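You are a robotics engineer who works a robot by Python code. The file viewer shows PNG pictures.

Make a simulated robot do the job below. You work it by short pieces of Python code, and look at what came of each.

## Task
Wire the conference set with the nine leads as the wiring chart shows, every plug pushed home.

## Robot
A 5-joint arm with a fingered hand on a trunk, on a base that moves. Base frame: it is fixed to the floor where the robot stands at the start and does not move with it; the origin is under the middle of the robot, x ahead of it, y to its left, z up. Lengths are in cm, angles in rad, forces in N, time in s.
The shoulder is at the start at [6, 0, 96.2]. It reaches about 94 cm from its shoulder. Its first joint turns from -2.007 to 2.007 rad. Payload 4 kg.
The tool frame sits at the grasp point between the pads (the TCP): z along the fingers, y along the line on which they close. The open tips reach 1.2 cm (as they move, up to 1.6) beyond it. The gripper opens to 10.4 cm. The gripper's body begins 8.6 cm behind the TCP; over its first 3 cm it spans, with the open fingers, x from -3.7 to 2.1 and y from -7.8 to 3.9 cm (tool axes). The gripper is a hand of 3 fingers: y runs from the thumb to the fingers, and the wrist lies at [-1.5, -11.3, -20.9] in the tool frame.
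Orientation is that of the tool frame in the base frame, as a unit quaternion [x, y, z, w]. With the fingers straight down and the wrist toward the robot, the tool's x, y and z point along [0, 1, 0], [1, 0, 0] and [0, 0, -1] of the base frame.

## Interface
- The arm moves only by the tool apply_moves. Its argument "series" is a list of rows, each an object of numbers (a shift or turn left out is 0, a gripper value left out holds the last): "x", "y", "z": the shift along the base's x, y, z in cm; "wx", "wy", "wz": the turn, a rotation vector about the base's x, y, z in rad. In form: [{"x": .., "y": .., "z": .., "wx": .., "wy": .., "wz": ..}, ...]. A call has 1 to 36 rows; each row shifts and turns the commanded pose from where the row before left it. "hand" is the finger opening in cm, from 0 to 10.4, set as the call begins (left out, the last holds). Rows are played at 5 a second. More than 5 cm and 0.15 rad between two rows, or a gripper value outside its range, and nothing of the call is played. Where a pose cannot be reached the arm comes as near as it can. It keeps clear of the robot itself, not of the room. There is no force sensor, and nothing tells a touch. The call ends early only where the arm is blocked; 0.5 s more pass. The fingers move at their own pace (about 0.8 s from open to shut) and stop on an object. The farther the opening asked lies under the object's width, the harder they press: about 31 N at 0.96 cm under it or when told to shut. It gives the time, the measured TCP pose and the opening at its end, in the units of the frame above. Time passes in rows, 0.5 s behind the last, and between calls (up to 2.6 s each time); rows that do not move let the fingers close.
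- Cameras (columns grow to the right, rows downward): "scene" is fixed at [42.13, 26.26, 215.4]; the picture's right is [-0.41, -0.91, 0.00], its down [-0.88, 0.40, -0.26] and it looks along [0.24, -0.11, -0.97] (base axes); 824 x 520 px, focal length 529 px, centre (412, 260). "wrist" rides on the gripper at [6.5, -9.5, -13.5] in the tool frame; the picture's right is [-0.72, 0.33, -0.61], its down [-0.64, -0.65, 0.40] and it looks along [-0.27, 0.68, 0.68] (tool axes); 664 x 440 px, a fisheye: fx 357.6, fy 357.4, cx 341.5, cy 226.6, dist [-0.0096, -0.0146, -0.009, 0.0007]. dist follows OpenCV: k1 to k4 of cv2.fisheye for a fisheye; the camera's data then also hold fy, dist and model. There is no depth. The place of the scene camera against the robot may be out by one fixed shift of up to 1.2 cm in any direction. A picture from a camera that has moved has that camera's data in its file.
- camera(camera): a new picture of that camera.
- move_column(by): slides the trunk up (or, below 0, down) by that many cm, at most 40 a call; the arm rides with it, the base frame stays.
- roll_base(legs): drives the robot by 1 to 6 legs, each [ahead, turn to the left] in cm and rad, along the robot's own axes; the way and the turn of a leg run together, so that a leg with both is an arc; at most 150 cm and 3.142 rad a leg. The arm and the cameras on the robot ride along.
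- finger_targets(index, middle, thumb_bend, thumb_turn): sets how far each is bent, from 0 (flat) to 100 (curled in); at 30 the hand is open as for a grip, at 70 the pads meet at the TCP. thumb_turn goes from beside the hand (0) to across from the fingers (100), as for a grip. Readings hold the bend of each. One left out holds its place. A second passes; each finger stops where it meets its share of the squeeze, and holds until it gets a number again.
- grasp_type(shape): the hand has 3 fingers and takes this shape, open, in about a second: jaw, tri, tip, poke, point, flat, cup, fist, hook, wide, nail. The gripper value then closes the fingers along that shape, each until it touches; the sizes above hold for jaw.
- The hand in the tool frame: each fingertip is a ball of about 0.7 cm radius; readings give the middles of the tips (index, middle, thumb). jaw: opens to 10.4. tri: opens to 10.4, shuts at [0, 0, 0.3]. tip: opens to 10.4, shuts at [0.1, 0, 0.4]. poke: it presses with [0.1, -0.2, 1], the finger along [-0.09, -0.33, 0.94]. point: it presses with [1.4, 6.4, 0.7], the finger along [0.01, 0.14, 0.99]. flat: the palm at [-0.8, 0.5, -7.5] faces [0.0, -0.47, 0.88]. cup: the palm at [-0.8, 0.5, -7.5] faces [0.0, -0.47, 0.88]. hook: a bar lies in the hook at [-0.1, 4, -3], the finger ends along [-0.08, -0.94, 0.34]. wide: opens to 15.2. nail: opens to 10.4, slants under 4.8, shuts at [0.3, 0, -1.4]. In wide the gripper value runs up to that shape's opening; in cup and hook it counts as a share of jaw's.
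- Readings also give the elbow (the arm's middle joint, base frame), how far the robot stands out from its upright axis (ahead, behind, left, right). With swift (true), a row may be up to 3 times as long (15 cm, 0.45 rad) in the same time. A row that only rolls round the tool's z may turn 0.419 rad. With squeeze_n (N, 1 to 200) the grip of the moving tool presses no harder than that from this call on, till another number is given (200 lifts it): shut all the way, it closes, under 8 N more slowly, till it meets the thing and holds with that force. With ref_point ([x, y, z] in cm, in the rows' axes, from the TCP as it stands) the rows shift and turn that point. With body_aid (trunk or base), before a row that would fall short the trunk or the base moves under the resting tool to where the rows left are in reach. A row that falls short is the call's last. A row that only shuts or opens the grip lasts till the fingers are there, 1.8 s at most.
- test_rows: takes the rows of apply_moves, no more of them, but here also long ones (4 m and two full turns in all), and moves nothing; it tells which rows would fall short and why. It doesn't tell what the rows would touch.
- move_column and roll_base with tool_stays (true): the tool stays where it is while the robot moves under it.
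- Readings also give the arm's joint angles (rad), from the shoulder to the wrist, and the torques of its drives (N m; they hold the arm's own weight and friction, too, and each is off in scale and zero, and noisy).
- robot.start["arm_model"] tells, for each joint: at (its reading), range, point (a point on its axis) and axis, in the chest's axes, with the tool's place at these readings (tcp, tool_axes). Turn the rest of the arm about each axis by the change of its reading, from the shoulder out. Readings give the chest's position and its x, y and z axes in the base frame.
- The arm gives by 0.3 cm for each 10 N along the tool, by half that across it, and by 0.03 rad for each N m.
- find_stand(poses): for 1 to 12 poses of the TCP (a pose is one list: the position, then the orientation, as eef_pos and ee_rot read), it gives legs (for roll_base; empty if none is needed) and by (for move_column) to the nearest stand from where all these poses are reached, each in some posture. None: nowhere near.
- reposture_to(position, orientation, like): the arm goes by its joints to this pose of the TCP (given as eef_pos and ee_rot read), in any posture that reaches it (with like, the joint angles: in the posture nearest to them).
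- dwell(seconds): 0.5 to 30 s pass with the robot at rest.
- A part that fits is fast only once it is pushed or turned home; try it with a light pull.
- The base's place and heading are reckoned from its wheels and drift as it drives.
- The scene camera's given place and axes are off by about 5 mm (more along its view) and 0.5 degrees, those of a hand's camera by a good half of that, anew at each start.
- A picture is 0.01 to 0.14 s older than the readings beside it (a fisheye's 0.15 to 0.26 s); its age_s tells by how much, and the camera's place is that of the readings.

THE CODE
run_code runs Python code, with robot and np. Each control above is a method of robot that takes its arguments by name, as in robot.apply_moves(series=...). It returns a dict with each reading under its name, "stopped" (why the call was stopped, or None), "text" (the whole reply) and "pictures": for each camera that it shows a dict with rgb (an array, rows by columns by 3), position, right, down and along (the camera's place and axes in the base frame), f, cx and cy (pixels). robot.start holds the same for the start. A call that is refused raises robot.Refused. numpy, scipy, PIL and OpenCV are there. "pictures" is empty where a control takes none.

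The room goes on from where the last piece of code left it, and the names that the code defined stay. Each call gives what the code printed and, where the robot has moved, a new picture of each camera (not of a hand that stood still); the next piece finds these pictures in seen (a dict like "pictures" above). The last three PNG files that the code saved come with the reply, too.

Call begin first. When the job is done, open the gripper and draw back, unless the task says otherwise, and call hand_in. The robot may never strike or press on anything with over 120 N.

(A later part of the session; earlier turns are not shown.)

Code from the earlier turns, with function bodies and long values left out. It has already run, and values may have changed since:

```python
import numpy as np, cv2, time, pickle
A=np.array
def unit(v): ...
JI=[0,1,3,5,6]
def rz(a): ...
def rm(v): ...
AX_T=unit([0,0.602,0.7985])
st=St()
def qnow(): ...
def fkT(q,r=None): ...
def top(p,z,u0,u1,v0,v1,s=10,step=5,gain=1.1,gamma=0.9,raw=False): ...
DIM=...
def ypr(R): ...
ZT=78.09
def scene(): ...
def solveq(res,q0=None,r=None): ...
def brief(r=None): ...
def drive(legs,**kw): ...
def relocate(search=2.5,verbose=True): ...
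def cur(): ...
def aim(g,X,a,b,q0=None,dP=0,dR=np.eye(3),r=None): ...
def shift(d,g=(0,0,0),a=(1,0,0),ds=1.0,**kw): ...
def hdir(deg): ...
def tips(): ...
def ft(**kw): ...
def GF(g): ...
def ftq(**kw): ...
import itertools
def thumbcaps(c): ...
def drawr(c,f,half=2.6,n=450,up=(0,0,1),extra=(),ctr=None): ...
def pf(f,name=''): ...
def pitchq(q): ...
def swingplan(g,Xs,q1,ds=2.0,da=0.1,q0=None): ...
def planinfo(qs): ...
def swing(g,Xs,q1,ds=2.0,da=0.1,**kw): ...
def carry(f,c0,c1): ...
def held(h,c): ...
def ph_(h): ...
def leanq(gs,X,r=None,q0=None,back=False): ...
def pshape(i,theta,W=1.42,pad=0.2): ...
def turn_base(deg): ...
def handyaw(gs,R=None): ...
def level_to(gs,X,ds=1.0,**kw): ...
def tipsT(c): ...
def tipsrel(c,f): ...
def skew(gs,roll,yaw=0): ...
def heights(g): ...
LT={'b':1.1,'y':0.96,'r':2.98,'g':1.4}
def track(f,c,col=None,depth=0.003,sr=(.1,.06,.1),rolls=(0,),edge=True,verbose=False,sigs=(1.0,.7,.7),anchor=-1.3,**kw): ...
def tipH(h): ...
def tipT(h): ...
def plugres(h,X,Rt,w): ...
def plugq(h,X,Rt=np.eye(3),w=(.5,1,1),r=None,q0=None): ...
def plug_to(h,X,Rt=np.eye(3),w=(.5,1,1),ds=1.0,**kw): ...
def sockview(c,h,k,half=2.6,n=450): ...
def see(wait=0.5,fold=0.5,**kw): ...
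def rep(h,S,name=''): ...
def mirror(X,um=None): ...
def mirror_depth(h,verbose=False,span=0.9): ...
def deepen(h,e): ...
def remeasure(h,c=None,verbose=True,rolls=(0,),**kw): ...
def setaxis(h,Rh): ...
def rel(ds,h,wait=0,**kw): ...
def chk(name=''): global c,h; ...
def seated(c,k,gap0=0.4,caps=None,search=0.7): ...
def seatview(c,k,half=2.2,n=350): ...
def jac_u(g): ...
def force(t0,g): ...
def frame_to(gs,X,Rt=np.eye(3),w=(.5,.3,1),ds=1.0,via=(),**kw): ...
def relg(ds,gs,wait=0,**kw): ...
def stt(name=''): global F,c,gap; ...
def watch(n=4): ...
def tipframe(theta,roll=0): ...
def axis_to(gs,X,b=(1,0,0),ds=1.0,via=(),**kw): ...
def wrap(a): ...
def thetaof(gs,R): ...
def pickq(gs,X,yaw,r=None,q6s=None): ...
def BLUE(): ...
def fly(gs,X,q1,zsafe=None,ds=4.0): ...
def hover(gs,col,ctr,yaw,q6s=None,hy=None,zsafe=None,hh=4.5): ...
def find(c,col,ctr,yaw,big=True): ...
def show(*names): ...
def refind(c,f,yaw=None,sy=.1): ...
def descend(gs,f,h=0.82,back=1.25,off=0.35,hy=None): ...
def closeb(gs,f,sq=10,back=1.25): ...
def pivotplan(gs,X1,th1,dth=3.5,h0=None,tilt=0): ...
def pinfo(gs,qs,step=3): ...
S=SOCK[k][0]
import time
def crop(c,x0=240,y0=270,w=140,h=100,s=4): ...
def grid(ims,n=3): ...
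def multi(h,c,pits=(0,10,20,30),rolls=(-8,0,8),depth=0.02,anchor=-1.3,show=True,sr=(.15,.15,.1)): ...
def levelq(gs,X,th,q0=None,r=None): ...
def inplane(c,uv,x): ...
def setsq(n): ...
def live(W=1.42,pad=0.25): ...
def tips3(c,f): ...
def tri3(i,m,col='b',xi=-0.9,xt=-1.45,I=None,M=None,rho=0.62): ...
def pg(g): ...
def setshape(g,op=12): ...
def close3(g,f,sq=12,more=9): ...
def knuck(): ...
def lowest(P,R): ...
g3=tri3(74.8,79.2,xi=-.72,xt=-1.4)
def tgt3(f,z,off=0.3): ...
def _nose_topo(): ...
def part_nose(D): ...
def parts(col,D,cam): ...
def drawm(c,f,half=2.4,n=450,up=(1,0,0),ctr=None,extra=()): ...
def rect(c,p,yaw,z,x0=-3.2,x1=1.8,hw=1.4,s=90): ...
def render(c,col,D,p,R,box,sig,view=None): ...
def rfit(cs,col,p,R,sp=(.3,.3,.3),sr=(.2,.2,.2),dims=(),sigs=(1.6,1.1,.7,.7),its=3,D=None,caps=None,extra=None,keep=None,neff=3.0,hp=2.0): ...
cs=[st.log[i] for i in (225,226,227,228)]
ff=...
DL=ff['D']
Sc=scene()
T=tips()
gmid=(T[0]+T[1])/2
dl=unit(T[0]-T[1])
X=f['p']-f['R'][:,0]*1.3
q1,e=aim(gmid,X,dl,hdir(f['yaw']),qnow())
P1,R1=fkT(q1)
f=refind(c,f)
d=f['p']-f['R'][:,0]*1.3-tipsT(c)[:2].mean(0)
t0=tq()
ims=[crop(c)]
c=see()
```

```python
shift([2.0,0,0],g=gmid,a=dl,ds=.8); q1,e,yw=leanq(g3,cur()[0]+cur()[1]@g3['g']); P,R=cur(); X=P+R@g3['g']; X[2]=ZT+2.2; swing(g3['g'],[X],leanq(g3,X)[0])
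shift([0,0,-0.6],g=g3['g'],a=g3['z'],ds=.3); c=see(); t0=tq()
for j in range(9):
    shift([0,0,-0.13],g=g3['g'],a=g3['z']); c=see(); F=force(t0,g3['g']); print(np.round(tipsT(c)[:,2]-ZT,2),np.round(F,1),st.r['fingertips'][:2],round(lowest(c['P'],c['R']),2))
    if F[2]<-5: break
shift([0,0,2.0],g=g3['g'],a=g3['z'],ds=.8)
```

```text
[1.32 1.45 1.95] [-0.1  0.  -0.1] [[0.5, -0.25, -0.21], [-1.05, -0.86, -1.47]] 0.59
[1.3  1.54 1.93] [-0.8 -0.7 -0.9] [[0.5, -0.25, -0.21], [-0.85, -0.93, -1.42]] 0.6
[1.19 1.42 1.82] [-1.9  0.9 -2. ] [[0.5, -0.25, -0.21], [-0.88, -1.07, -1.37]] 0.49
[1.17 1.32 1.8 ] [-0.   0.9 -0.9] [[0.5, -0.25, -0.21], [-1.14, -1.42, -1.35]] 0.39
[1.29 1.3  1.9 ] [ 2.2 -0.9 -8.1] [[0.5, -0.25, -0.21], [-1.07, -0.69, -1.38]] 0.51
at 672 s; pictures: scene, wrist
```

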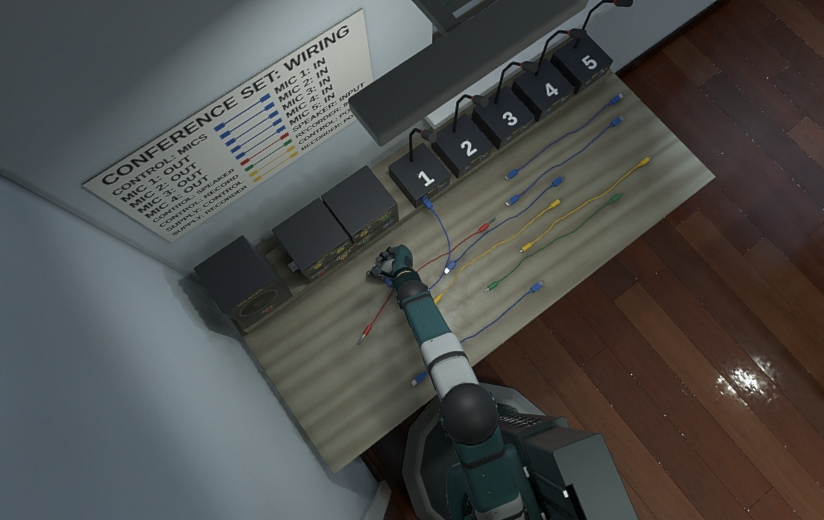

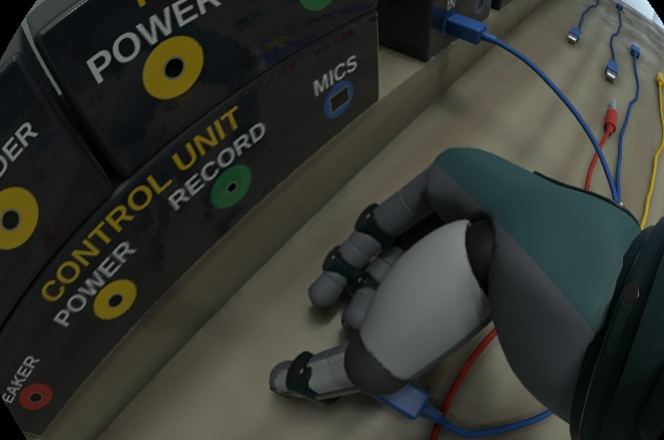

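```python
def touchtest(g,X0,z0=1.5,tilt=0):
    setshape(g); X=A([X0[0],X0[1],ZT+2.4]); q1,e=solveq(lambda x,P,Q:np.r_[P+Q@g['g']-X,20*((Q@g['y'])[2]-np.sin(np.radians(tilt))),20*(Q@g['d'])[2]],qnow()); swing(g['g'],[X],q1)
    shift([0,0,z0-2.4],g=g['g'],a=g['z'],ds=.3); c=see(); t0=tq(); T0=tips(); print(T0.tolist())
    for j in range(10):
        shift([0,0,-0.11],g=g['g'],a=g['z']); c=see(); F=force(t0,g['g']); print('  ',np.round((c['P']+T0@c['R'].T)[:,2]-ZT,2),np.round(F,1),np.round(np.linalg.norm(tips()-T0,axis=1),2))
        if F[2]<-3.5: break
    shift([0,0,1.5],g=g['g'],a=g['z'],ds=.8)
for i,m in((73,77),(72,76),(70.5,75)):
    g=tri3(i,m,xi=-.72,xt=-1.4); pg(g); touchtest(g,(81.5,0.5))
```

```text
shape i 73.0 m 77.0 turn 95.7 tb 55.8 | theta 38.0 side 22.9 off 34.5 corner 14 xt -1.40 span 1.90
[[0.55, 0.04, 0.05], [-0.91, -0.55, -1.04], [0.62, -4.47, 0.35]]
   [1.29 1.49 1.48] [-0.1  0.1  0. ] [0. 0. 0.]
   [1.18 1.39 1.37] [-0.2  0.1  0.1] [0. 0. 0.]
   [1.07 1.27 1.26] [-0.   0.1 -0. ] [0. 0. 0.]
   [0.96 1.16 1.15] [-0.4  0.2  0.4] [0. 0. 0.]
   [0.86 1.06 1.05] [-0.2  0.1 -0.2] [0. 0. 0.]
   [0.82 1.02 1.01] [-2.6  0.9 -2.1] [0.17 0.   0.  ]
   [0.76 0.96 0.95] [ 0.8  0.3 -2.2] [0.48 0.   0.  ]
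   [0.85 1.05 1.03] [-0.7  0.4 -2.4] [0.29 0.17 0.  ]
   [0.67 0.87 0.84] [-2.3  1.5 -4.4] [0.27 0.2  0.  ]
  shape i 72.0 m 76.0 turn 93.9 tb 57.5 | theta 38.7 side 26.0 off 37.9 corner 15 xt -1.40 span 1.91
[[0.54, 0.3, 0.06], [-1.0, -0.47, -0.65], [0.9, -4.22, 0.3]]
   [1.49 1.36 1.45] [ 0.1  0.1 -0.1] [0. 0. 0.]
   [1.37 1.25 1.34] [ 0.2 -0.1 -0.3] [0. 0. 0.]
   [1.26 1.14 1.23] [-0.1  0.  -0. ] [0. 0. 0.]
   [1.15 1.03 1.12] [ 0.1 -0.  -0.1] [0. 0. 0.]
   [1.04 0.92 1.01] [-0.   0.1  0. ] [0. 0. 0.]
   [0.97 0.85 0.94] [-0.4  0.9 -0.5] [0.   0.   0.14]
   [0.92 0.79 0.88] [-1.5 -0.4 -2.5] [0.23 0.   0.06]
   [0.88 0.75 0.84] [-1.9 -0.6 -2.7] [0.22 0.   0.52]
   [1.06 0.93 1.01] [-0.2  2.5 -5.5] [0.14 0.   0.13]
  shape i 70.5 m 75.0 turn 91.1 tb 60.7 | theta 42.2 side 28.9 off 39.4 corner 23 xt -1.40 span 2.02
[[0.6, 0.72, 0.43], [-1.0, -0.27, -0.57], [1.32, -3.84, 0.32]]
   [1.31 1.43 1.2 ] [-0.   0.1 -0.1] [0. 0. 0.]
   [1.18 1.3  1.07] [-0.2  0.1  0.1] [0. 0. 0.]
   [1.07 1.19 0.97] [-0.1  0.1 -0.2] [0. 0. 0.]
   [1.04 1.16 0.95] [ 0.1  0.4 -1.7] [0.   0.   0.04]
   [0.93 1.05 0.84] [ 0.7  0.5 -1.6] [0.   0.   0.65]
   [0.91 1.03 0.82] [-1.1 -1.2 -3. ] [0.   0.   0.41]
   [0.8  0.91 0.69] [ 0.3 -0.9 -3. ] [0.   0.   0.66]
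   [0.84 0.96 0.77] [ 0.  -0.4 -5.1] [0.   0.   0.35]
at 717 s; pictures: scene, wrist
```

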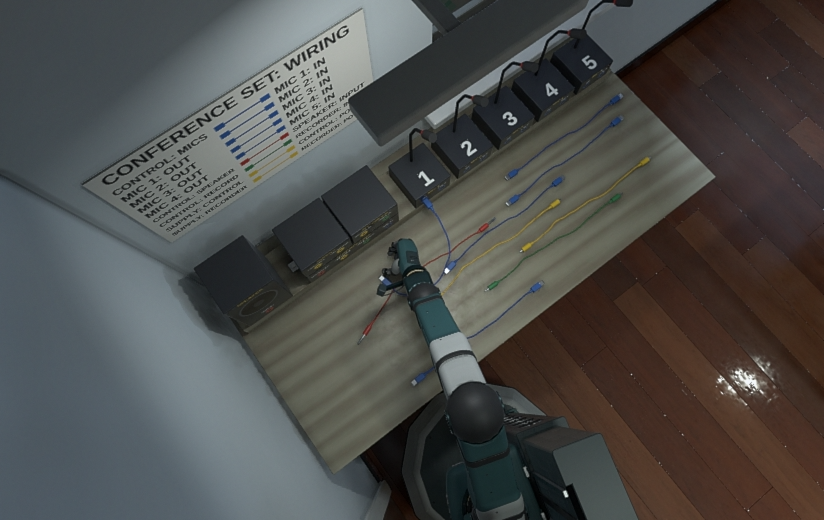

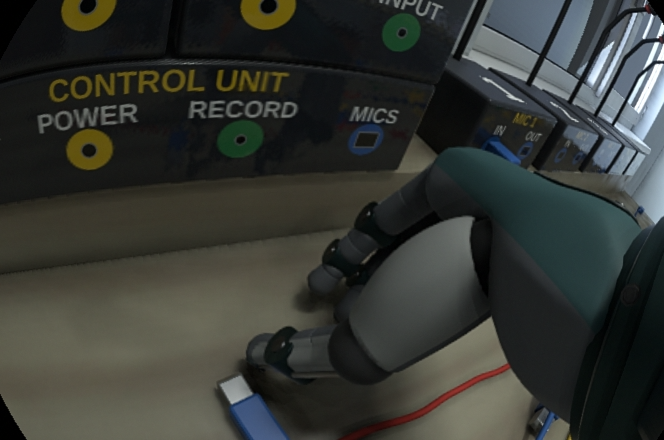

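```python
src='''
def liveg(g):
    """the grip frame from the fingers' readings blended with their model"""
    T=tips(); return tri3(g['i'],g['m'],g['col'],g['xi'],g['xt0'],I=(2*T[0]+fI(g['i']))/3,M=(2*T[1]+fM(g['m']))/3)
def shape3(i,m,col='b',xi=-.75,xt=-1.4,op=11):
    g=tri3(i,m,col,xi,xt); g['xt0']=xt; setshape(g,op); g2=liveg(g); g2['xt0']=xt; return g2
def tgt3(f,z,off=0.3):
    X=f['p']-f['R'][:,0]*1.3-f['R'][:,1]*off; X[2]=ZT+z; return X
def down3(g,f,h=0.95,off=0.3,zs=(2.2,)):
    for z in zs:
        level_to(g,tgt3(f,z,off),ds=1); c=see(); f=refind(c,f,sy=.05)
    t0=tq(); level_to(g,tgt3(f,h,off),ds=0.4); c=see(); f=refind(c,f,sy=.05)
    print('down: yaw %.1f hand %.1f'%(f['yaw'],handyaw(g)),'tips',tips3(c,f),'F',np.round(force(t0,g['g']),1),'cost %.2f'%f['med']); return f
'''
open('lib40.py','w').write(src); exec(src)
shift([-1,0,2],g=g['g'],a=g['z'],ds=1); g3=shape3(73,77); pg(g3); print(tips().tolist())
X=tgt3(f,4); q1,e,yw=leanq(g3,X); swing(g3['g'],[X],q1,ds=1.5); c=see(); f=find(c,'b',f['ctr'],f['yaw']); f=refind(c,f); pf(f)
f=down3(g3,f,h=0.97,off=0.25); c=f['c']
grid([crop(c),drawm(c,f)],2).save('a.png')
```

```text
shape i 73.0 m 77.0 turn 94.9 tb 55.9 | theta 35.4 side 23.0 off 36.2 corner 23 xt -1.40 span 1.98
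[[0.68, 0.06, -0.04], [-1.04, -0.62, -0.88], [0.55, -4.26, 0.29]]
 front [78.182  4.912 78.695] ypr [11.4  0.1  0. ] n 1411 cost 0.57 sd [0.002 0.003 0.002] [0.2 0.2 0.2]
down: yaw 11.5 hand 19.4 tips [[-0.46, -1.46, 0.42], [-2.48, -1.66, 0.37], [-2.27, 2.48, 0.51]] F [-1.5  0.4  1.2] cost 0.17
at 725 s; pictures: scene, wrist, a.png
```

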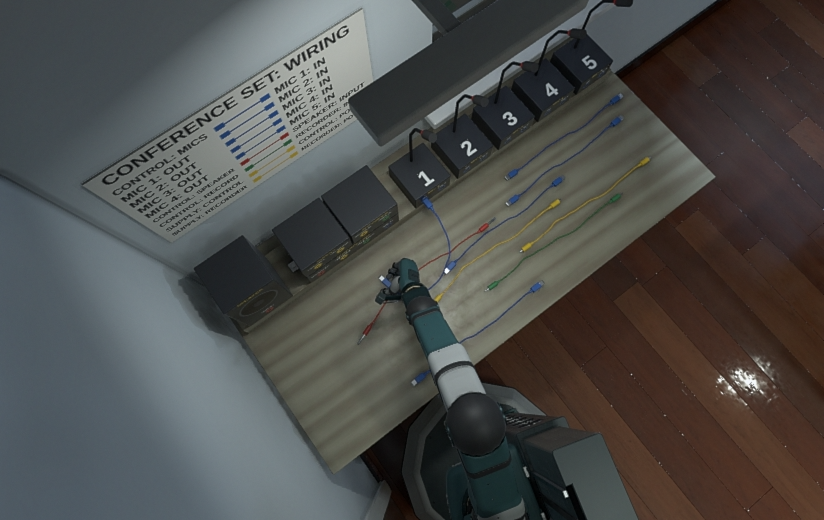

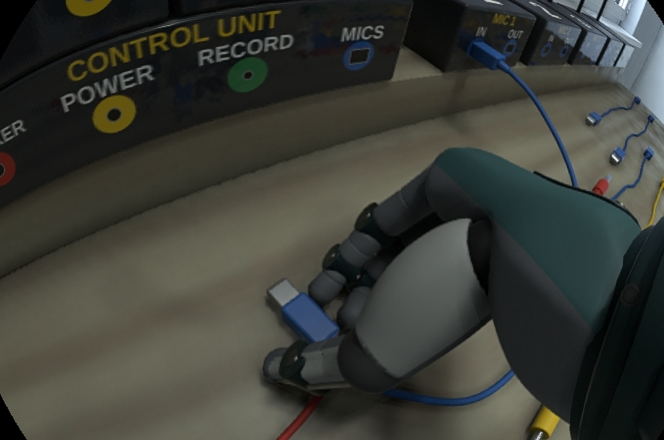

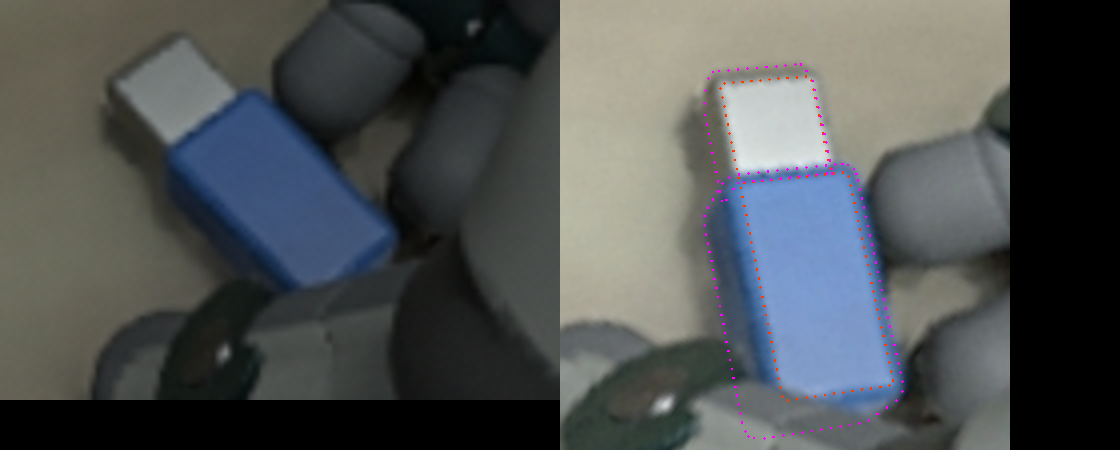

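```python
shift(-f['R'][:,0]*0.28-A([0,0,0.05]),g=g3['g'],a=g3['z'],ds=.3); shift(f['R'][:,1]*0.65,g=g3['g'],a=g3['z'],ds=.2); c=see()
f0=dict(f); f0['p']=f['p']+f['R'][:,1]*0.55; f=refind(c,f0,yaw=17); pf(f); print(tips3(c,f),handyaw(g3),np.round(force(t0,g3['g']),1))
grid([crop(c),drawm(c,f)],2).save('a.png')
```

```text
front [77.928  5.524 78.695] ypr [15.2 -0.1  0.1] n 2642 cost 0.16 sd [0.003 0.002 0.002] [0.2 0.2 0.1]
[[-0.78, -1.44, 0.34], [-2.8, -1.51, 0.28], [-2.35, 2.6, 0.38]] 19.844949381069927 [ 1.9 -0.4 -3.3]
at 727 s; pictures: scene, wrist, a.png
```

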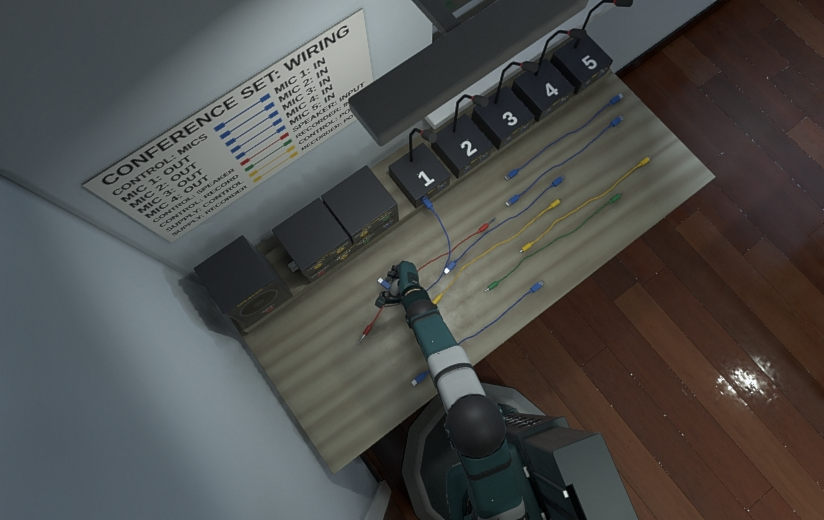

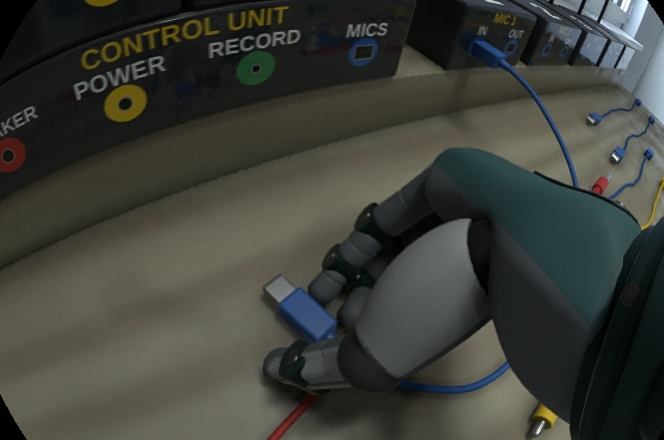

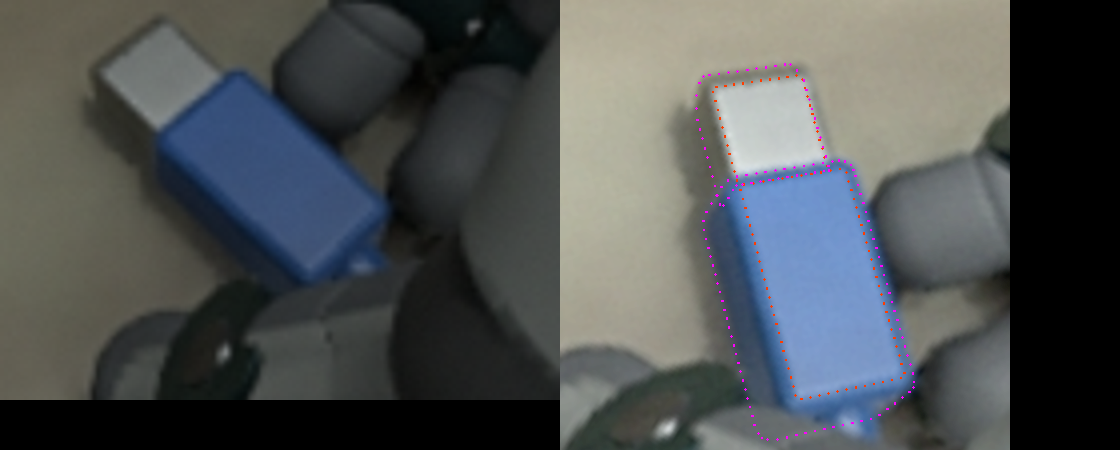

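```python
ft(thumb_turn=93.3,thumb_bend=g3['tb']-3); setsq(12); ft(thumb_bend=g3['tb']+9); c=see(0.6); h=refind(c,f,yaw=17); ph_(h); ims=[crop(c)]
shift([0,0,3],g=g3['g'],a=g3['z'],ds=.6); c=see(); h=track(h,c,edge=False,depth=.1,anchor=0); ph_(h); print(h['p'],st.r['fingertips']); ims+=[crop(c),drawm(c,h)]
grid(ims,3).save('a.png')
```

```text
{'thumb_turn': 93.3, 'thumb_bend': np.float64(52.858576161500736)} -> [73.0, 77.0, 55.0, 96.0] [[0.68, 0.06, -0.04], [-1.04, -0.62, -0.88], [1.02, -3.25, 0.32]]
{'thumb_bend': np.float64(64.85857616150074)} -> [72.0, 78.0, 69.0, 95.0] [[0.46, 0.09, 0.09], [-0.92, -0.65, -1.1], [1.21, -2.37, 0.47]]
  held: tip [ 2.574 -0.626  1.621] axis [0.848 0.271 0.456] theta 35.3 side 24.1 ypr [21.5 -0.   0. ] cost 0.64 I,M,T [[-0.99, -1.42, 0.21], [-3.12, -1.13, 0.7], [-0.85, 1.17, 0.48]]
  held: tip [ 2.232 -0.583  1.87 ] axis [0.705 0.322 0.632] theta 59.9 side 36.1 ypr [ 19.2 -13.3  22.9] cost 0.62 I,M,T [[-0.85, -1.29, 0.67], [-3.04, -1.12, 0.58], [-0.88, 1.2, -0.09]]
[77.727  5.465 81.477] [[0.46, 0.09, 0.09], [-1.05, -0.8, -1.24], [1.21, -2.37, 0.47]]
at 732 s; pictures: scene, wrist, a.png
```

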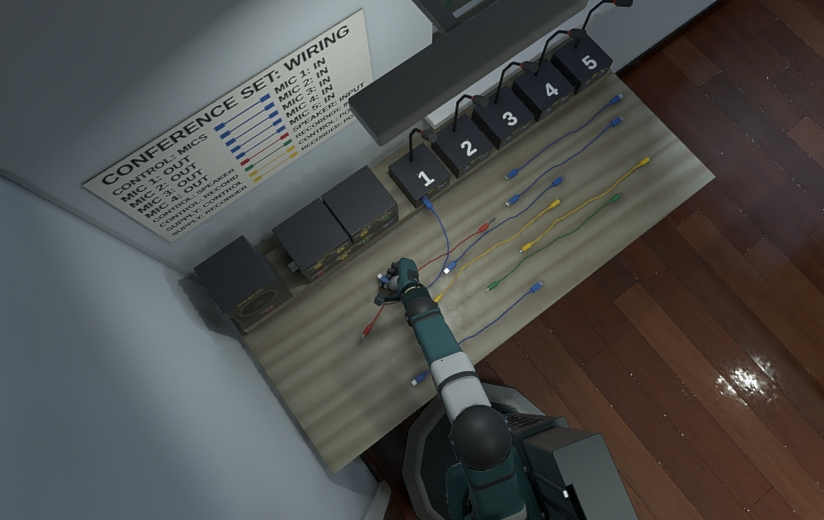

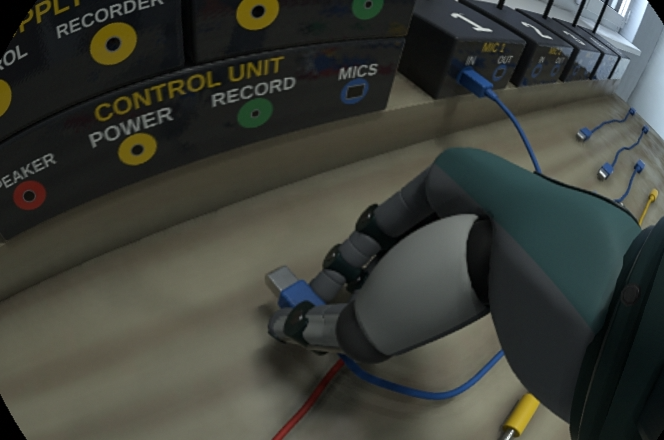

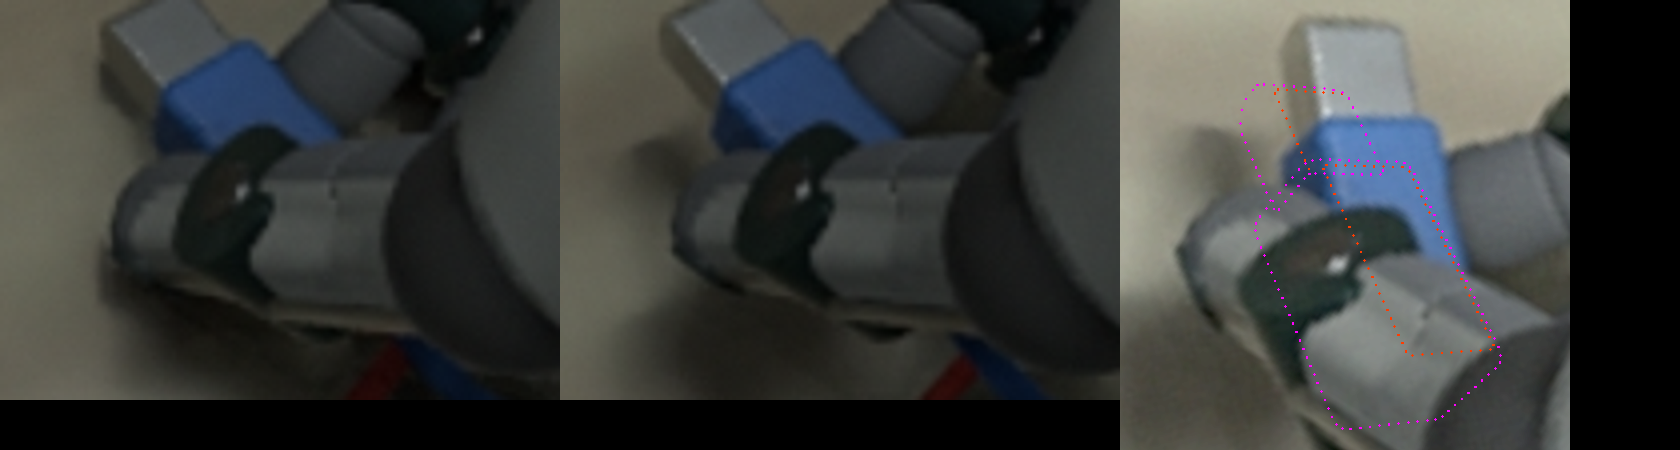

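```python
src='''
def search(c,col,p,R,dxs=(0,),dys=(0,),yaws=(0,),rolls=(0,),pits=(0,),depth=.1,sr=(.1,.08,.12),verbose=False,keepn=2,**kw):
    """multi-start fit: short runs, then the best go on"""
    w=unit(p-c['position']); d0=(p-c['position'])@w; ex=lambda p_,R_:[((p_-c['position'])@w-d0)/depth]; out=[]
    for dx,dy,yw,rl,pt in itertools.product(dxs,dys,yaws,rolls,pits):
        R1=R@rz(np.radians(yw))@rm([0,-np.radians(pt),0])@rm([np.radians(rl),0,0]); p1=p+R[:,0]*dx+R[:,1]*dy; p1=p1-w*((p1-c['position'])@w-d0)
        try: out.append(rfit([c],col,p1,R1,sr=(.02,.02,.1),sigs=(1.6,1.1),its=3,extra=ex,**kw))
        except Exception as e: pass
    out.sort(key=lambda h:h['med']); hs=[held(rfit([c],col,o['p'],o['R'],sr=sr,sigs=(1.0,.7,.7),extra=ex,**kw),c) for o in out[:keepn]]
    if verbose:
        for x in hs: ph_(x)
    return min(hs,key=lambda h:h['med'])
'''
open('lib41.py','w').write(src); exec(src)
c1=st.log[-2]; t=time.time()
h1=search(c1,'b',f['p']+f['R'][:,0]*.5,f['R'],dxs=(-.25,0,.25),dys=(-.3,0),yaws=(0,-8),verbose=True,depth=.05); print(time.time()-t,h1['p'])
p,R=carry(h1,c1,c); h=search(c,'b',p,R,verbose=True,rolls=(-5,5),pits=(-5,5)); print(h['p'])
grid([drawm(c1,h1),drawm(c,h)],2).save('a.png')
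```

```text
held: tip [2.728 0.109 1.562] axis [0.787 0.461 0.41 ] theta 40.8 side 22.3 ypr [ 9.8 -0.5  6.9] cost 0.16 I,M,T [[-1.09, -1.22, 0.28], [-3.24, -1.32, 0.77], [-1.48, 1.35, 0.24]]
  held: tip [2.73  0.105 1.558] axis [0.788 0.46  0.41 ] theta 40.8 side 22.3 ypr [ 9.8 -0.5  6.9] cost 0.16 I,M,T [[-1.09, -1.22, 0.28], [-3.24, -1.32, 0.76], [-1.48, 1.35, 0.24]]
11.034208297729492 [78.336  5.255 78.769]
  held: tip [2.801 0.072 1.458] axis [0.805 0.451 0.386] theta 39.5 side 24.4 ypr [10.3  1.2  9.1] cost 0.19 I,M,T [[-1.1, -1.22, 0.28], [-3.23, -1.28, 0.83], [-1.46, 1.35, 0.14]]
  held: tip [2.807 0.061 1.435] axis [0.805 0.452 0.384] theta 39.4 side 24.4 ypr [10.2  1.3  9.1] cost 0.18 I,M,T [[-1.09, -1.24, 0.26], [-3.22, -1.29, 0.81], [-1.45, 1.33, 0.13]]
[78.294  5.267 81.747]
at 732 s; pictures: a.png
```

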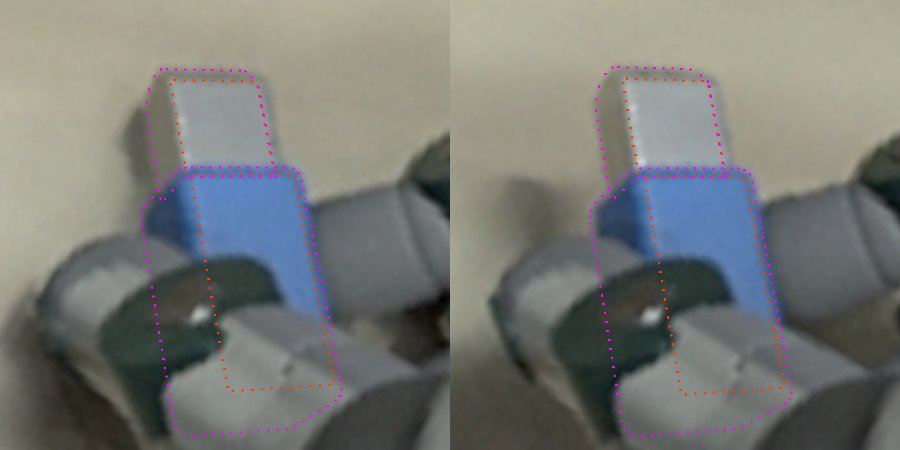

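```python
src='''
def retrack(h,c,depth=.15,big=False,**kw):
    p,R=carry(h,h['c'],c)
    if big: return search(c,h['col'],p,R,dxs=(-.3,0,.3),dys=(-.3,0,.3),depth=depth,**kw)
    g=search(c,h['col'],p,R,depth=depth,keepn=1,**kw)
    if g['med']>max(.3,h['med']*1.5):
        g2=search(c,h['col'],p,R,dxs=(-.3,0,.3),dys=(-.3,0,.3),depth=depth,**kw); g=min(g,g2,key=lambda h:h['med'])
    return g
def offs(h): return np.degrees(np.arctan2(-AX_T@h['Rh'][:,1],AX_T@h['Rh'][:,0]))
'''
open('lib42.py','w').write(src); exec(src)
ims=[]
ft(thumb_turn=96); c=see(); h=retrack(h,c); ph_(h); print(offs(h)); ims.append(drawm(c,h))
ft(index=74.2,thumb_turn=97.5); c=see(); h=retrack(h,c); ph_(h); print(offs(h)); ims.append(drawm(c,h))
grid(ims,2).save('a.png')
```

```text
{'thumb_turn': 96} -> [72.0, 77.0, 69.0, 97.0] [[0.59, 0.06, 0.07], [-1.01, -0.61, -0.88], [0.66, -2.29, 0.53]]
  held: tip [ 3.029 -0.536  1.495] axis [0.938 0.14  0.317] theta 22.4 side 27.5 ypr [28.1 10.  -0.2] cost 0.39 I,M,T [[-1.35, -1.04, 0.44], [-3.24, -0.83, 0.94], [-1.47, 1.35, 0.33]]
53.8294326186446
{'index': 74.2, 'thumb_turn': 97.5} -> [73.0, 78.0, 68.0, 100.0] [[0.36, 0.17, -0.01], [-0.98, -0.88, -0.97], [0.1, -2.06, 0.46]]
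  held: tip [ 2.831 -0.869  1.705] axis [ 0.939 -0.054  0.34 ] theta 15.0 side 23.0 ypr [ 39.5  10.  -10.8] cost 0.46 I,M,T [[-1.65, -1.06, 0.5], [-3.18, -0.08, 1.24], [-1.62, 1.24, 0.6]]
58.53905291888286
at 735 s; pictures: scene, wrist, a.png
```

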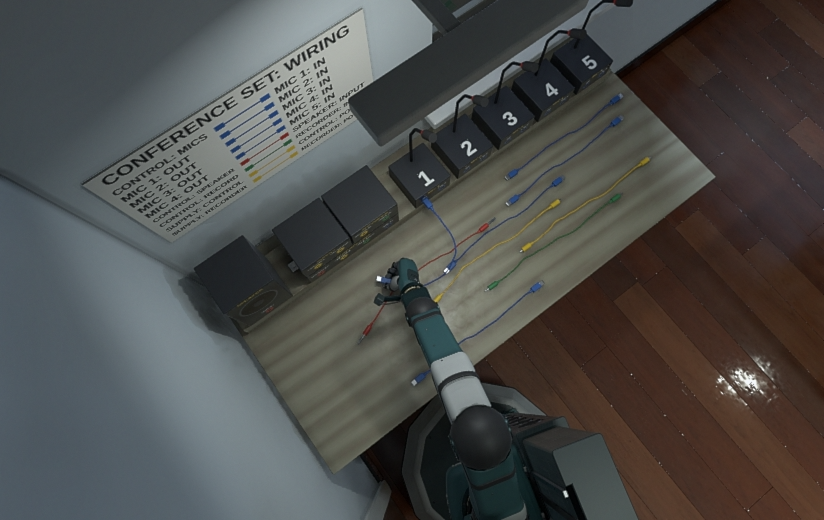

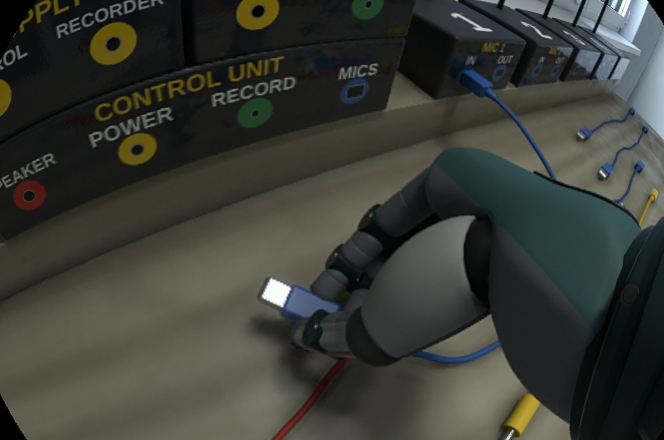

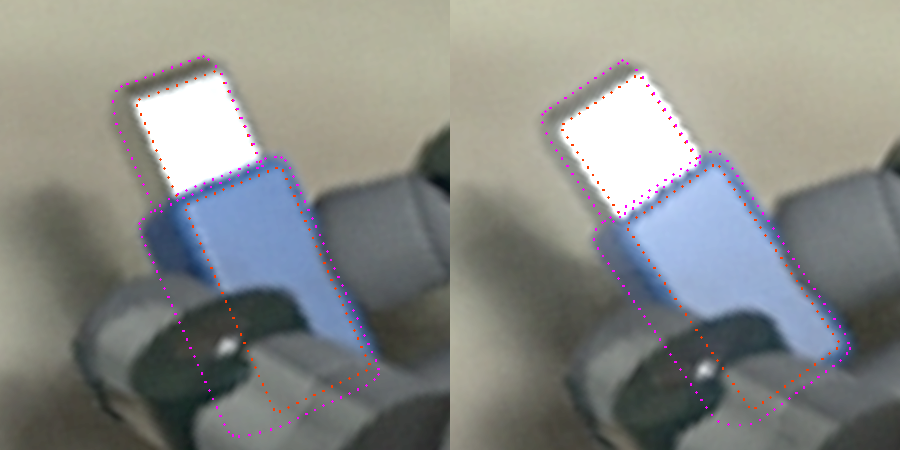

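```python
ims=[]; h_prev=h
ft(index=73,thumb_turn=95.5); ft(thumb_turn=93.3); c=see(); h=search(c,'b',*carry(h1,c1,c),dxs=(-.3,0,.3),dys=(-.3,0,.3),pits=(0,12)); ph_(h); print(offs(h)); ims.append(drawm(c,h))
t0=tq(); zc=(h['p']-h['R'][:,0]*1.3)[2]-ZT; print(zc,tipsT(c)[:,2]-ZT)
shift([0,0,-(zc-0.9)],g=g3['g'],a=g3['z'],ds=.5); c=see(); t0=tq(); shift([0,0,-0.28],g=g3['g'],a=g3['z'],ds=.14); c=see(); print(force(t0,g3['g']),tipsT(c)[:,2]-ZT)
h=retrack(h,c); ph_(h); print(offs(h),h['p']); ims.append(drawm(c,h))
grid(ims,2).save('a.png')
```

```text
{'index': 73, 'thumb_turn': 95.5} -> [73.0, 77.0, 68.0, 95.0] [[0.51, 0.08, 0.06], [-1.05, -0.47, -0.92], [1.16, -2.22, 0.43]]
{'thumb_turn': 93.3} -> [72.0, 77.0, 67.0, 94.0] [[0.55, 0.11, 0.05], [-0.94, -0.57, -0.89], [1.31, -1.98, 0.46]]
  held: tip [3.328 0.414 1.004] axis [0.883 0.447 0.146] theta 24.9 side 23.7 ypr [ 7.9 15.4  8.7] cost 0.32 I,M,T [[-1.42, -1.06, 0.39], [-3.18, -1.25, 1.05], [-1.67, 1.32, 0.39]]
46.155065046178386
3.580921864179146 [3.761 3.905 4.045]
[ 0.698 -0.126 -1.679] [1.041 1.107 1.053]
  held: tip [2.964 0.023 1.546] axis [0.805 0.401 0.438] theta 39.4 side 21.3 ypr [13.9 -1.1  2.6] cost 0.21 I,M,T [[-1.2, -1.14, 0.17], [-3.14, -1.31, 0.21], [-1.64, 1.1, 0.07]]
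31.53093154312834 [78.438  5.401 78.987]
at 741 s; pictures: scene, wrist, a.png
```

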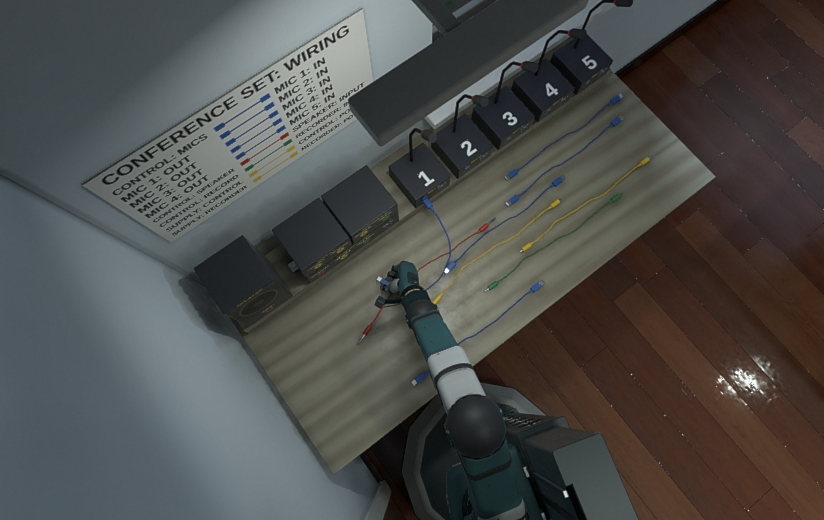

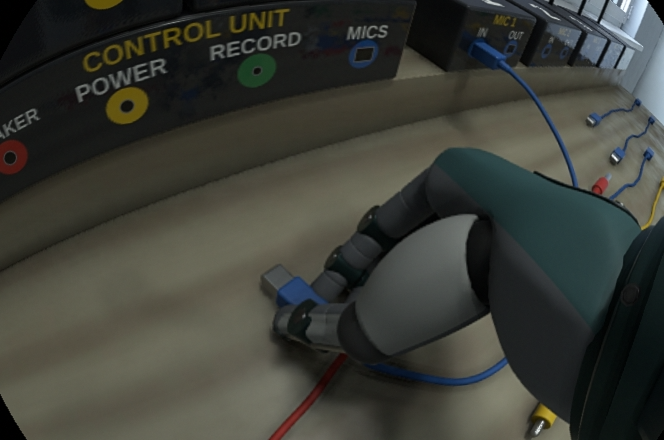

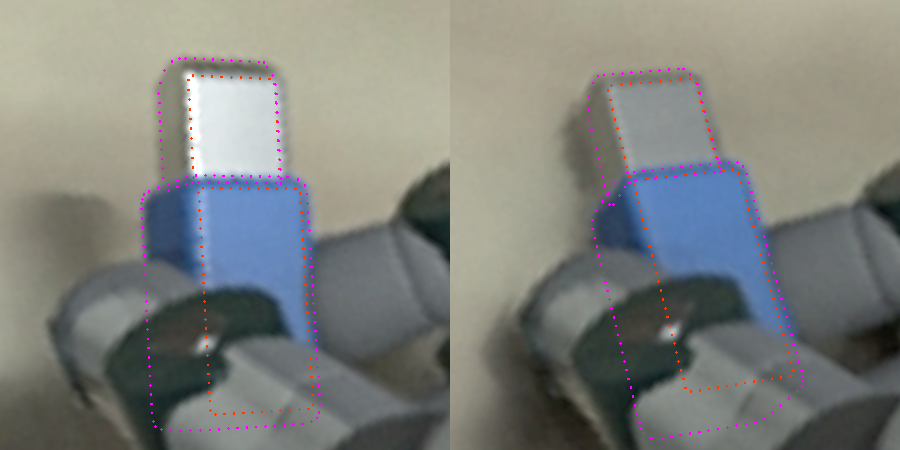

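```python
ims=[]
ft(thumb_turn=91.3); c=see(); h=retrack(h,c); ph_(h); print(offs(h),h['p']); ims.append(drawm(c,h))
shift([0,0,3],g=g3['g'],a=g3['z'],ds=.5); c=see(); h=retrack(h,c); ph_(h); print(offs(h),h['p'],st.r['fingertips']); ims.append(drawm(c,h))
print(plugq(h,S-A([1,0,0]),q0=qnow()))
grid(ims,2).save('a.png')
```

```text
{'thumb_turn': 91.3} -> [72.0, 77.0, 66.0, 92.0] [[0.48, 0.11, 0.1], [-0.94, -0.57, -0.89], [1.76, -1.82, 0.28]]
  held: tip [2.81  0.288 1.749] axis [0.588 0.443 0.676] theta 62.3 side 24.3 ypr [ 11.3 -19.7  12.8] cost 0.40 I,M,T [[-1.19, -1.18, -0.2], [-3.07, -1.47, -0.71], [-1.16, 1.06, -0.42]]
26.99878825700337 [78.585  5.248 79.07 ]
  held: tip [ 3.302 -0.041  1.317] axis [0.86  0.378 0.343] theta 33.4 side 24.5 ypr [14.4  5.2  5.6] cost 0.23 I,M,T [[-1.24, -1.2, 0.25], [-3.3, -1.33, 0.43], [-1.51, 0.94, 0.18]]
39.61883454238017 [78.555  5.468 82.082] [[0.8, 0.1, 0.0], [-0.94, -0.57, -0.89], [1.27, -1.98, 0.35]]
(array([1.665, 0.638, 0.   , 1.523, 0.   , 0.37 , 0.953]), np.float64(0.002418819260179425), array([ 2.383,  1.353, 12.447]))
at 745 s; pictures: scene, wrist, a.png
```

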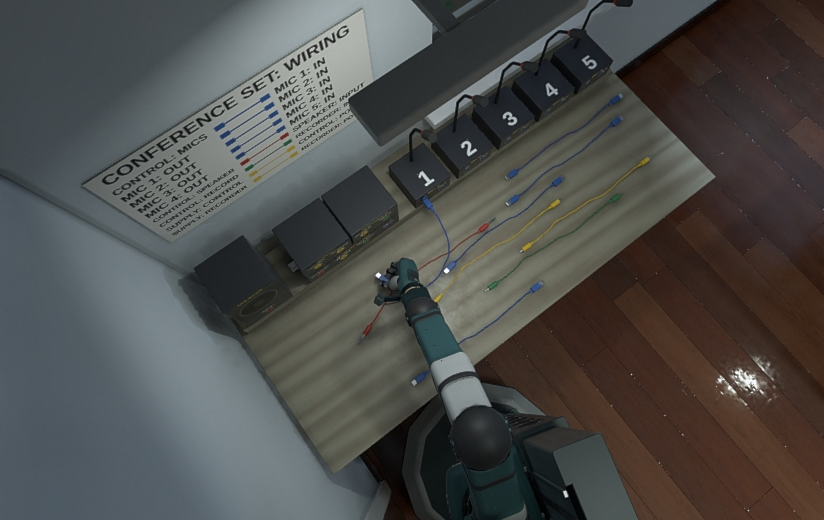

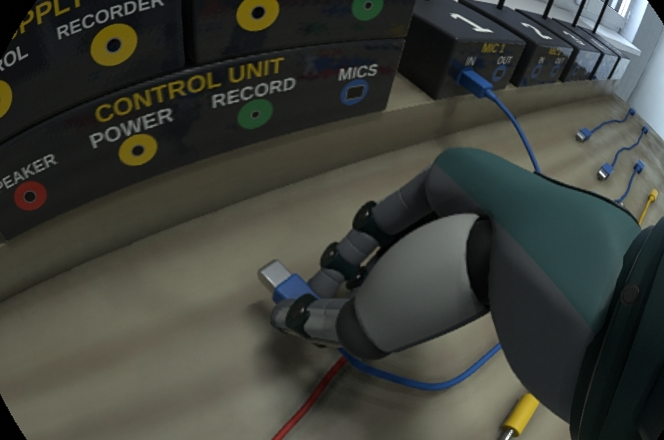

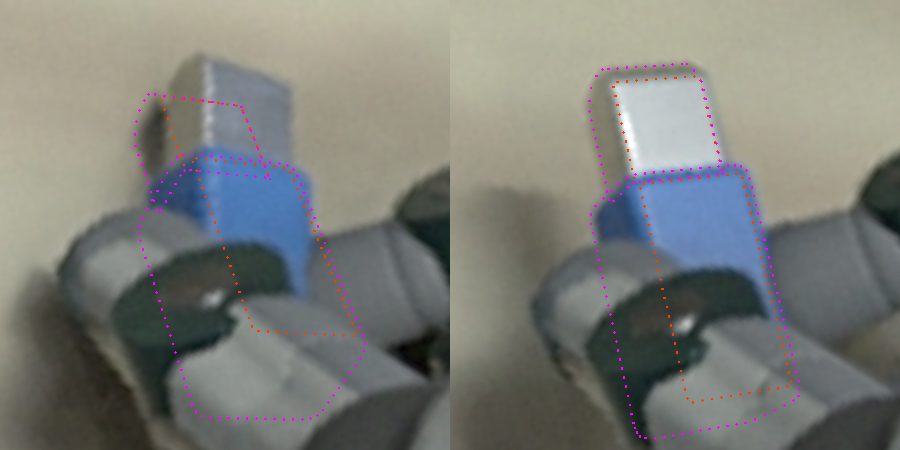

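```python
shift([3.2,-0.8,0],g=g3['g'],a=g3['z'],ds=.8); shift([0,0,-3.02],g=g3['g'],a=g3['z'],ds=.5); setsq(200); ftq(thumb_bend=45); shift([0,-0.3,0],g=g3['g'],a=g3['z']); shift([-0.5,0,6],g=g3['g'],a=g3['z'],ds=1.0)
c=see(); f=find(c,'b',A([80.4,4.3]),15); f=refind(c,f); pf(f)
print({k:v for k,v in st.r.items() if 'stand' in k or 'out' in k or 'reach' in k})
print([k for k in st.r if k not in('pictures','text')])
```

```text
front [81.677  4.837 78.695] ypr [ 4.3 -0.2  0.1] n 719 cost 0.56 sd [0.004 0.005 0.002] [0.2 0.2 0.3]
{'stands out': [28.6, 28.6, 32.6, 64.8]}
['stopped', 'time_s', 'eef_pos', 'ee_rot', 'grip_width', 'shape', 'bend', 'fingertips', 'joint angles', 'joint torques', 'elbow', 'trunk travel left (down, up)', 'robot x, y, heading', 'stands out', 'chest position', 'chest axes']
at 753 s; pictures: scene, wrist
```

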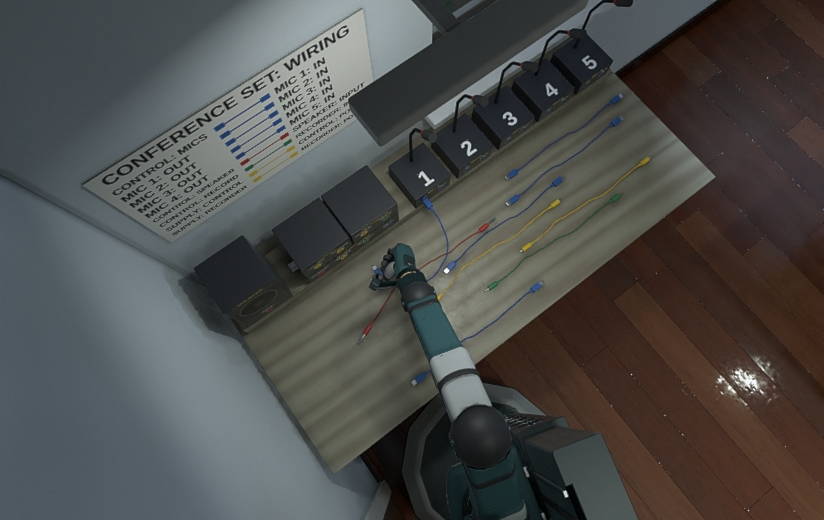

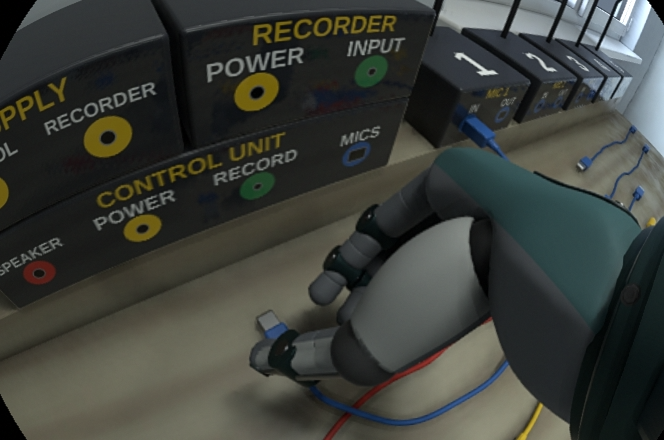

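```python
shift([-3,0,2],g=g3['g'],a=g3['z'],ds=1.5)
gs=BLUE(); ftq(index=74.8,middle=100,thumb_bend=46,thumb_turn=100); ft(index=74.8,middle=100,thumb_bend=46,thumb_turn=100)
drive([[2.6,0]]); turn_base(11); brief(); c=relocate(); brief()
X=np.r_[f['ctr'][:2],ZT+4]; q1,e,yw=leanq(gs,X); print(q1[JI],e,yw,leanq(gs,S-A([2.5,0,0])))
swing(gs['g'],[X+[0,0,3],X],q1,ds=2); c=see(); f=find(c,'b',f['ctr'],f['yaw']); f=refind(c,f); pf(f); drawm(c,f).save('a.png')
```

```text
{'index': 74.8, 'middle': 100, 'thumb_bend': 46, 'thumb_turn': 100} -> [74.0, 99.0, 51.0, 100.0] [[0.5, -0.2, -0.2], [-1.03, -0.83, -5.73], [-0.03, -3.89, 0.32]]
t 760.6 T [76.271  5.257 86.735] q [1.766 0.368 1.95  0.101 0.827] grip 2.27 base [18.522 13.635] 83.8 chest z 96.16 stopped None
relocate 8 rings: shift [0.055 0.05 ] turn deg 0.12 dz -0.04 rms 0.06
t 761.1 T [76.28   5.296 86.708] q [1.768 0.368 1.95  0.101 0.826] grip 2.27 base [18.589 13.683] 83.9 chest z 96.16 stopped None
[ 1.781  0.568  1.932 -0.201  1.352] 1.1711482894583014e-07 16.095756741513874 (array([ 1.88 ,  0.657,  0.   ,  1.645,  0.   , -0.002,  1.352]), np.float64(1.1711482894583014e-07), np.float64(10.4154907299819))
 front [81.674  4.811 78.695] ypr [ 4.8 -0.4  0. ] n 1165 cost 0.27 sd [0.005 0.004 0.002] [0.2 0.2 0.3]
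at 763 s; pictures: scene, wrist, a.png
```

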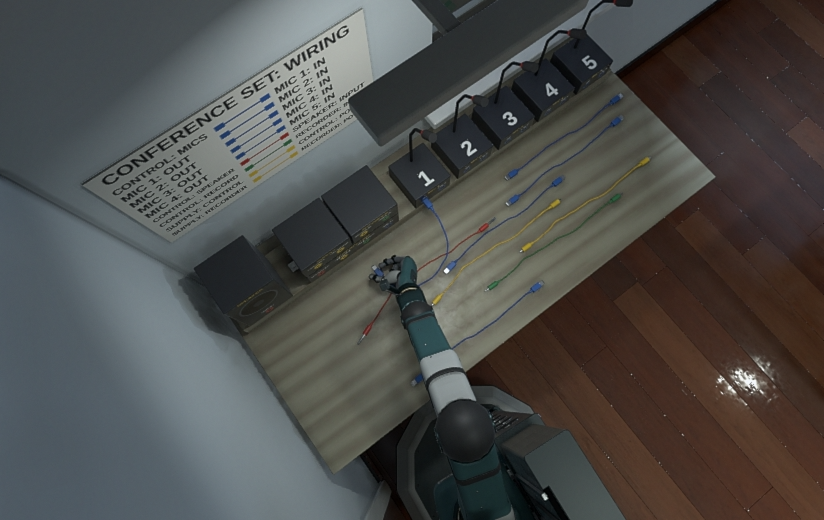

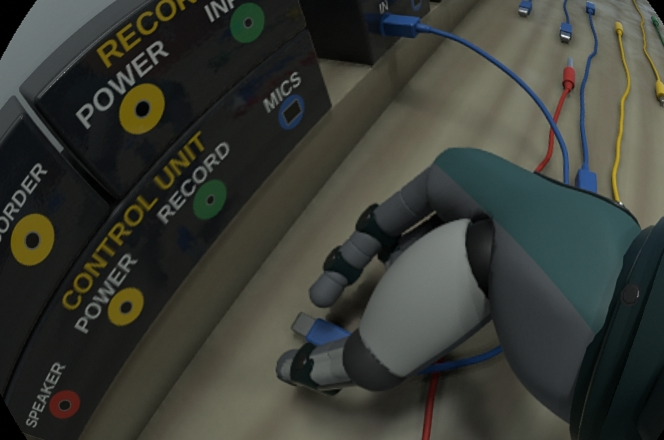

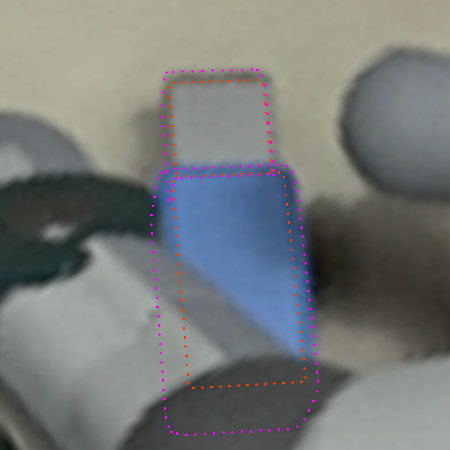

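```python
f=down3(gs,f,h=0.95,off=0.3); c=f['c']
T=A(tips3(c,f)); d=f['R'][:,1]*(-1.38-T[0,1])+f['R'][:,0]*np.clip(-1.05-T[0,0],-.4,.4); d[2]=0; print(d)
shift(d,g=gs['g'],a=gs['z'],ds=.3); ft(thumb_bend=52); setsq(9); ft(thumb_bend=64); c=see(0.6); h=retrack(held(dict(f),f['c']),c,depth=.05); h=min(h,search(c,'b',f['p'],f['R'],yaws=(0,8),depth=.05),key=lambda h:h['med']); ph_(h); print(offs(h),h['p']); ims=[drawm(c,h)]
shift([0,0,3],g=gs['g'],a=gs['z'],ds=.5); c=see(); h=retrack(h,c); ph_(h); print(offs(h),h['p'],st.r['fingertips']); ims.append(drawm(c,h))
print(plugq(h,S-A([1,0,0]),q0=qnow())); grid(ims,2).save('a.png')
```

```text
down: yaw 4.5 hand 15.9 tips [[-0.96, -1.71, 0.32], [-6.03, -3.09, 2.85], [-1.76, 1.96, 0.59]] F [-0.6  0.2  0.3] cost 0.28
[-0.115  0.322  0.   ]
{'thumb_bend': 52} -> [74.0, 100.0, 55.0, 100.0] [[0.5, -0.2, -0.2], [-1.0, -0.69, -5.81], [-0.02, -3.19, 0.28]]
{'thumb_bend': 64} -> [74.0, 100.0, 67.0, 100.0] [[0.62, -0.19, -0.08], [-1.0, -0.69, -5.81], [-0.18, -2.72, 0.36]]
  held: tip [ 1.699 -0.795  2.275] axis [0.646 0.134 0.752] theta 46.7 side 20.5 ypr [10.2 -1.9 -0.4] cost 0.31 I,M,T [[-1.24, -1.26, 0.31], [-6.5, -2.01, 2.77], [-1.5, 1.45, 0.15]]
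27.223887583213184 [81.751  4.758 78.709]
  held: tip [ 1.79  -0.949  2.314] axis [0.697 0.083 0.712] theta 42.0 side 22.5 ypr [12.1  2.3  0.5] cost 0.28 I,M,T [[-1.32, -1.15, 0.54], [-6.4, -1.86, 3.31], [-1.52, 1.4, 0.39]]
31.736881060504587 [81.851  4.815 81.602] [[0.49, -0.21, -0.19], [-1.0, -0.69, -5.81], [-0.1, -2.63, 0.39]]
(array([1.883, 0.62 , 0.   , 1.664, 0.   , 0.085, 1.462]), np.float64(0.0017464631282844926), array([1.771, 0.732, 6.32 ]))
at 772 s; pictures: scene, wrist, a.png
```

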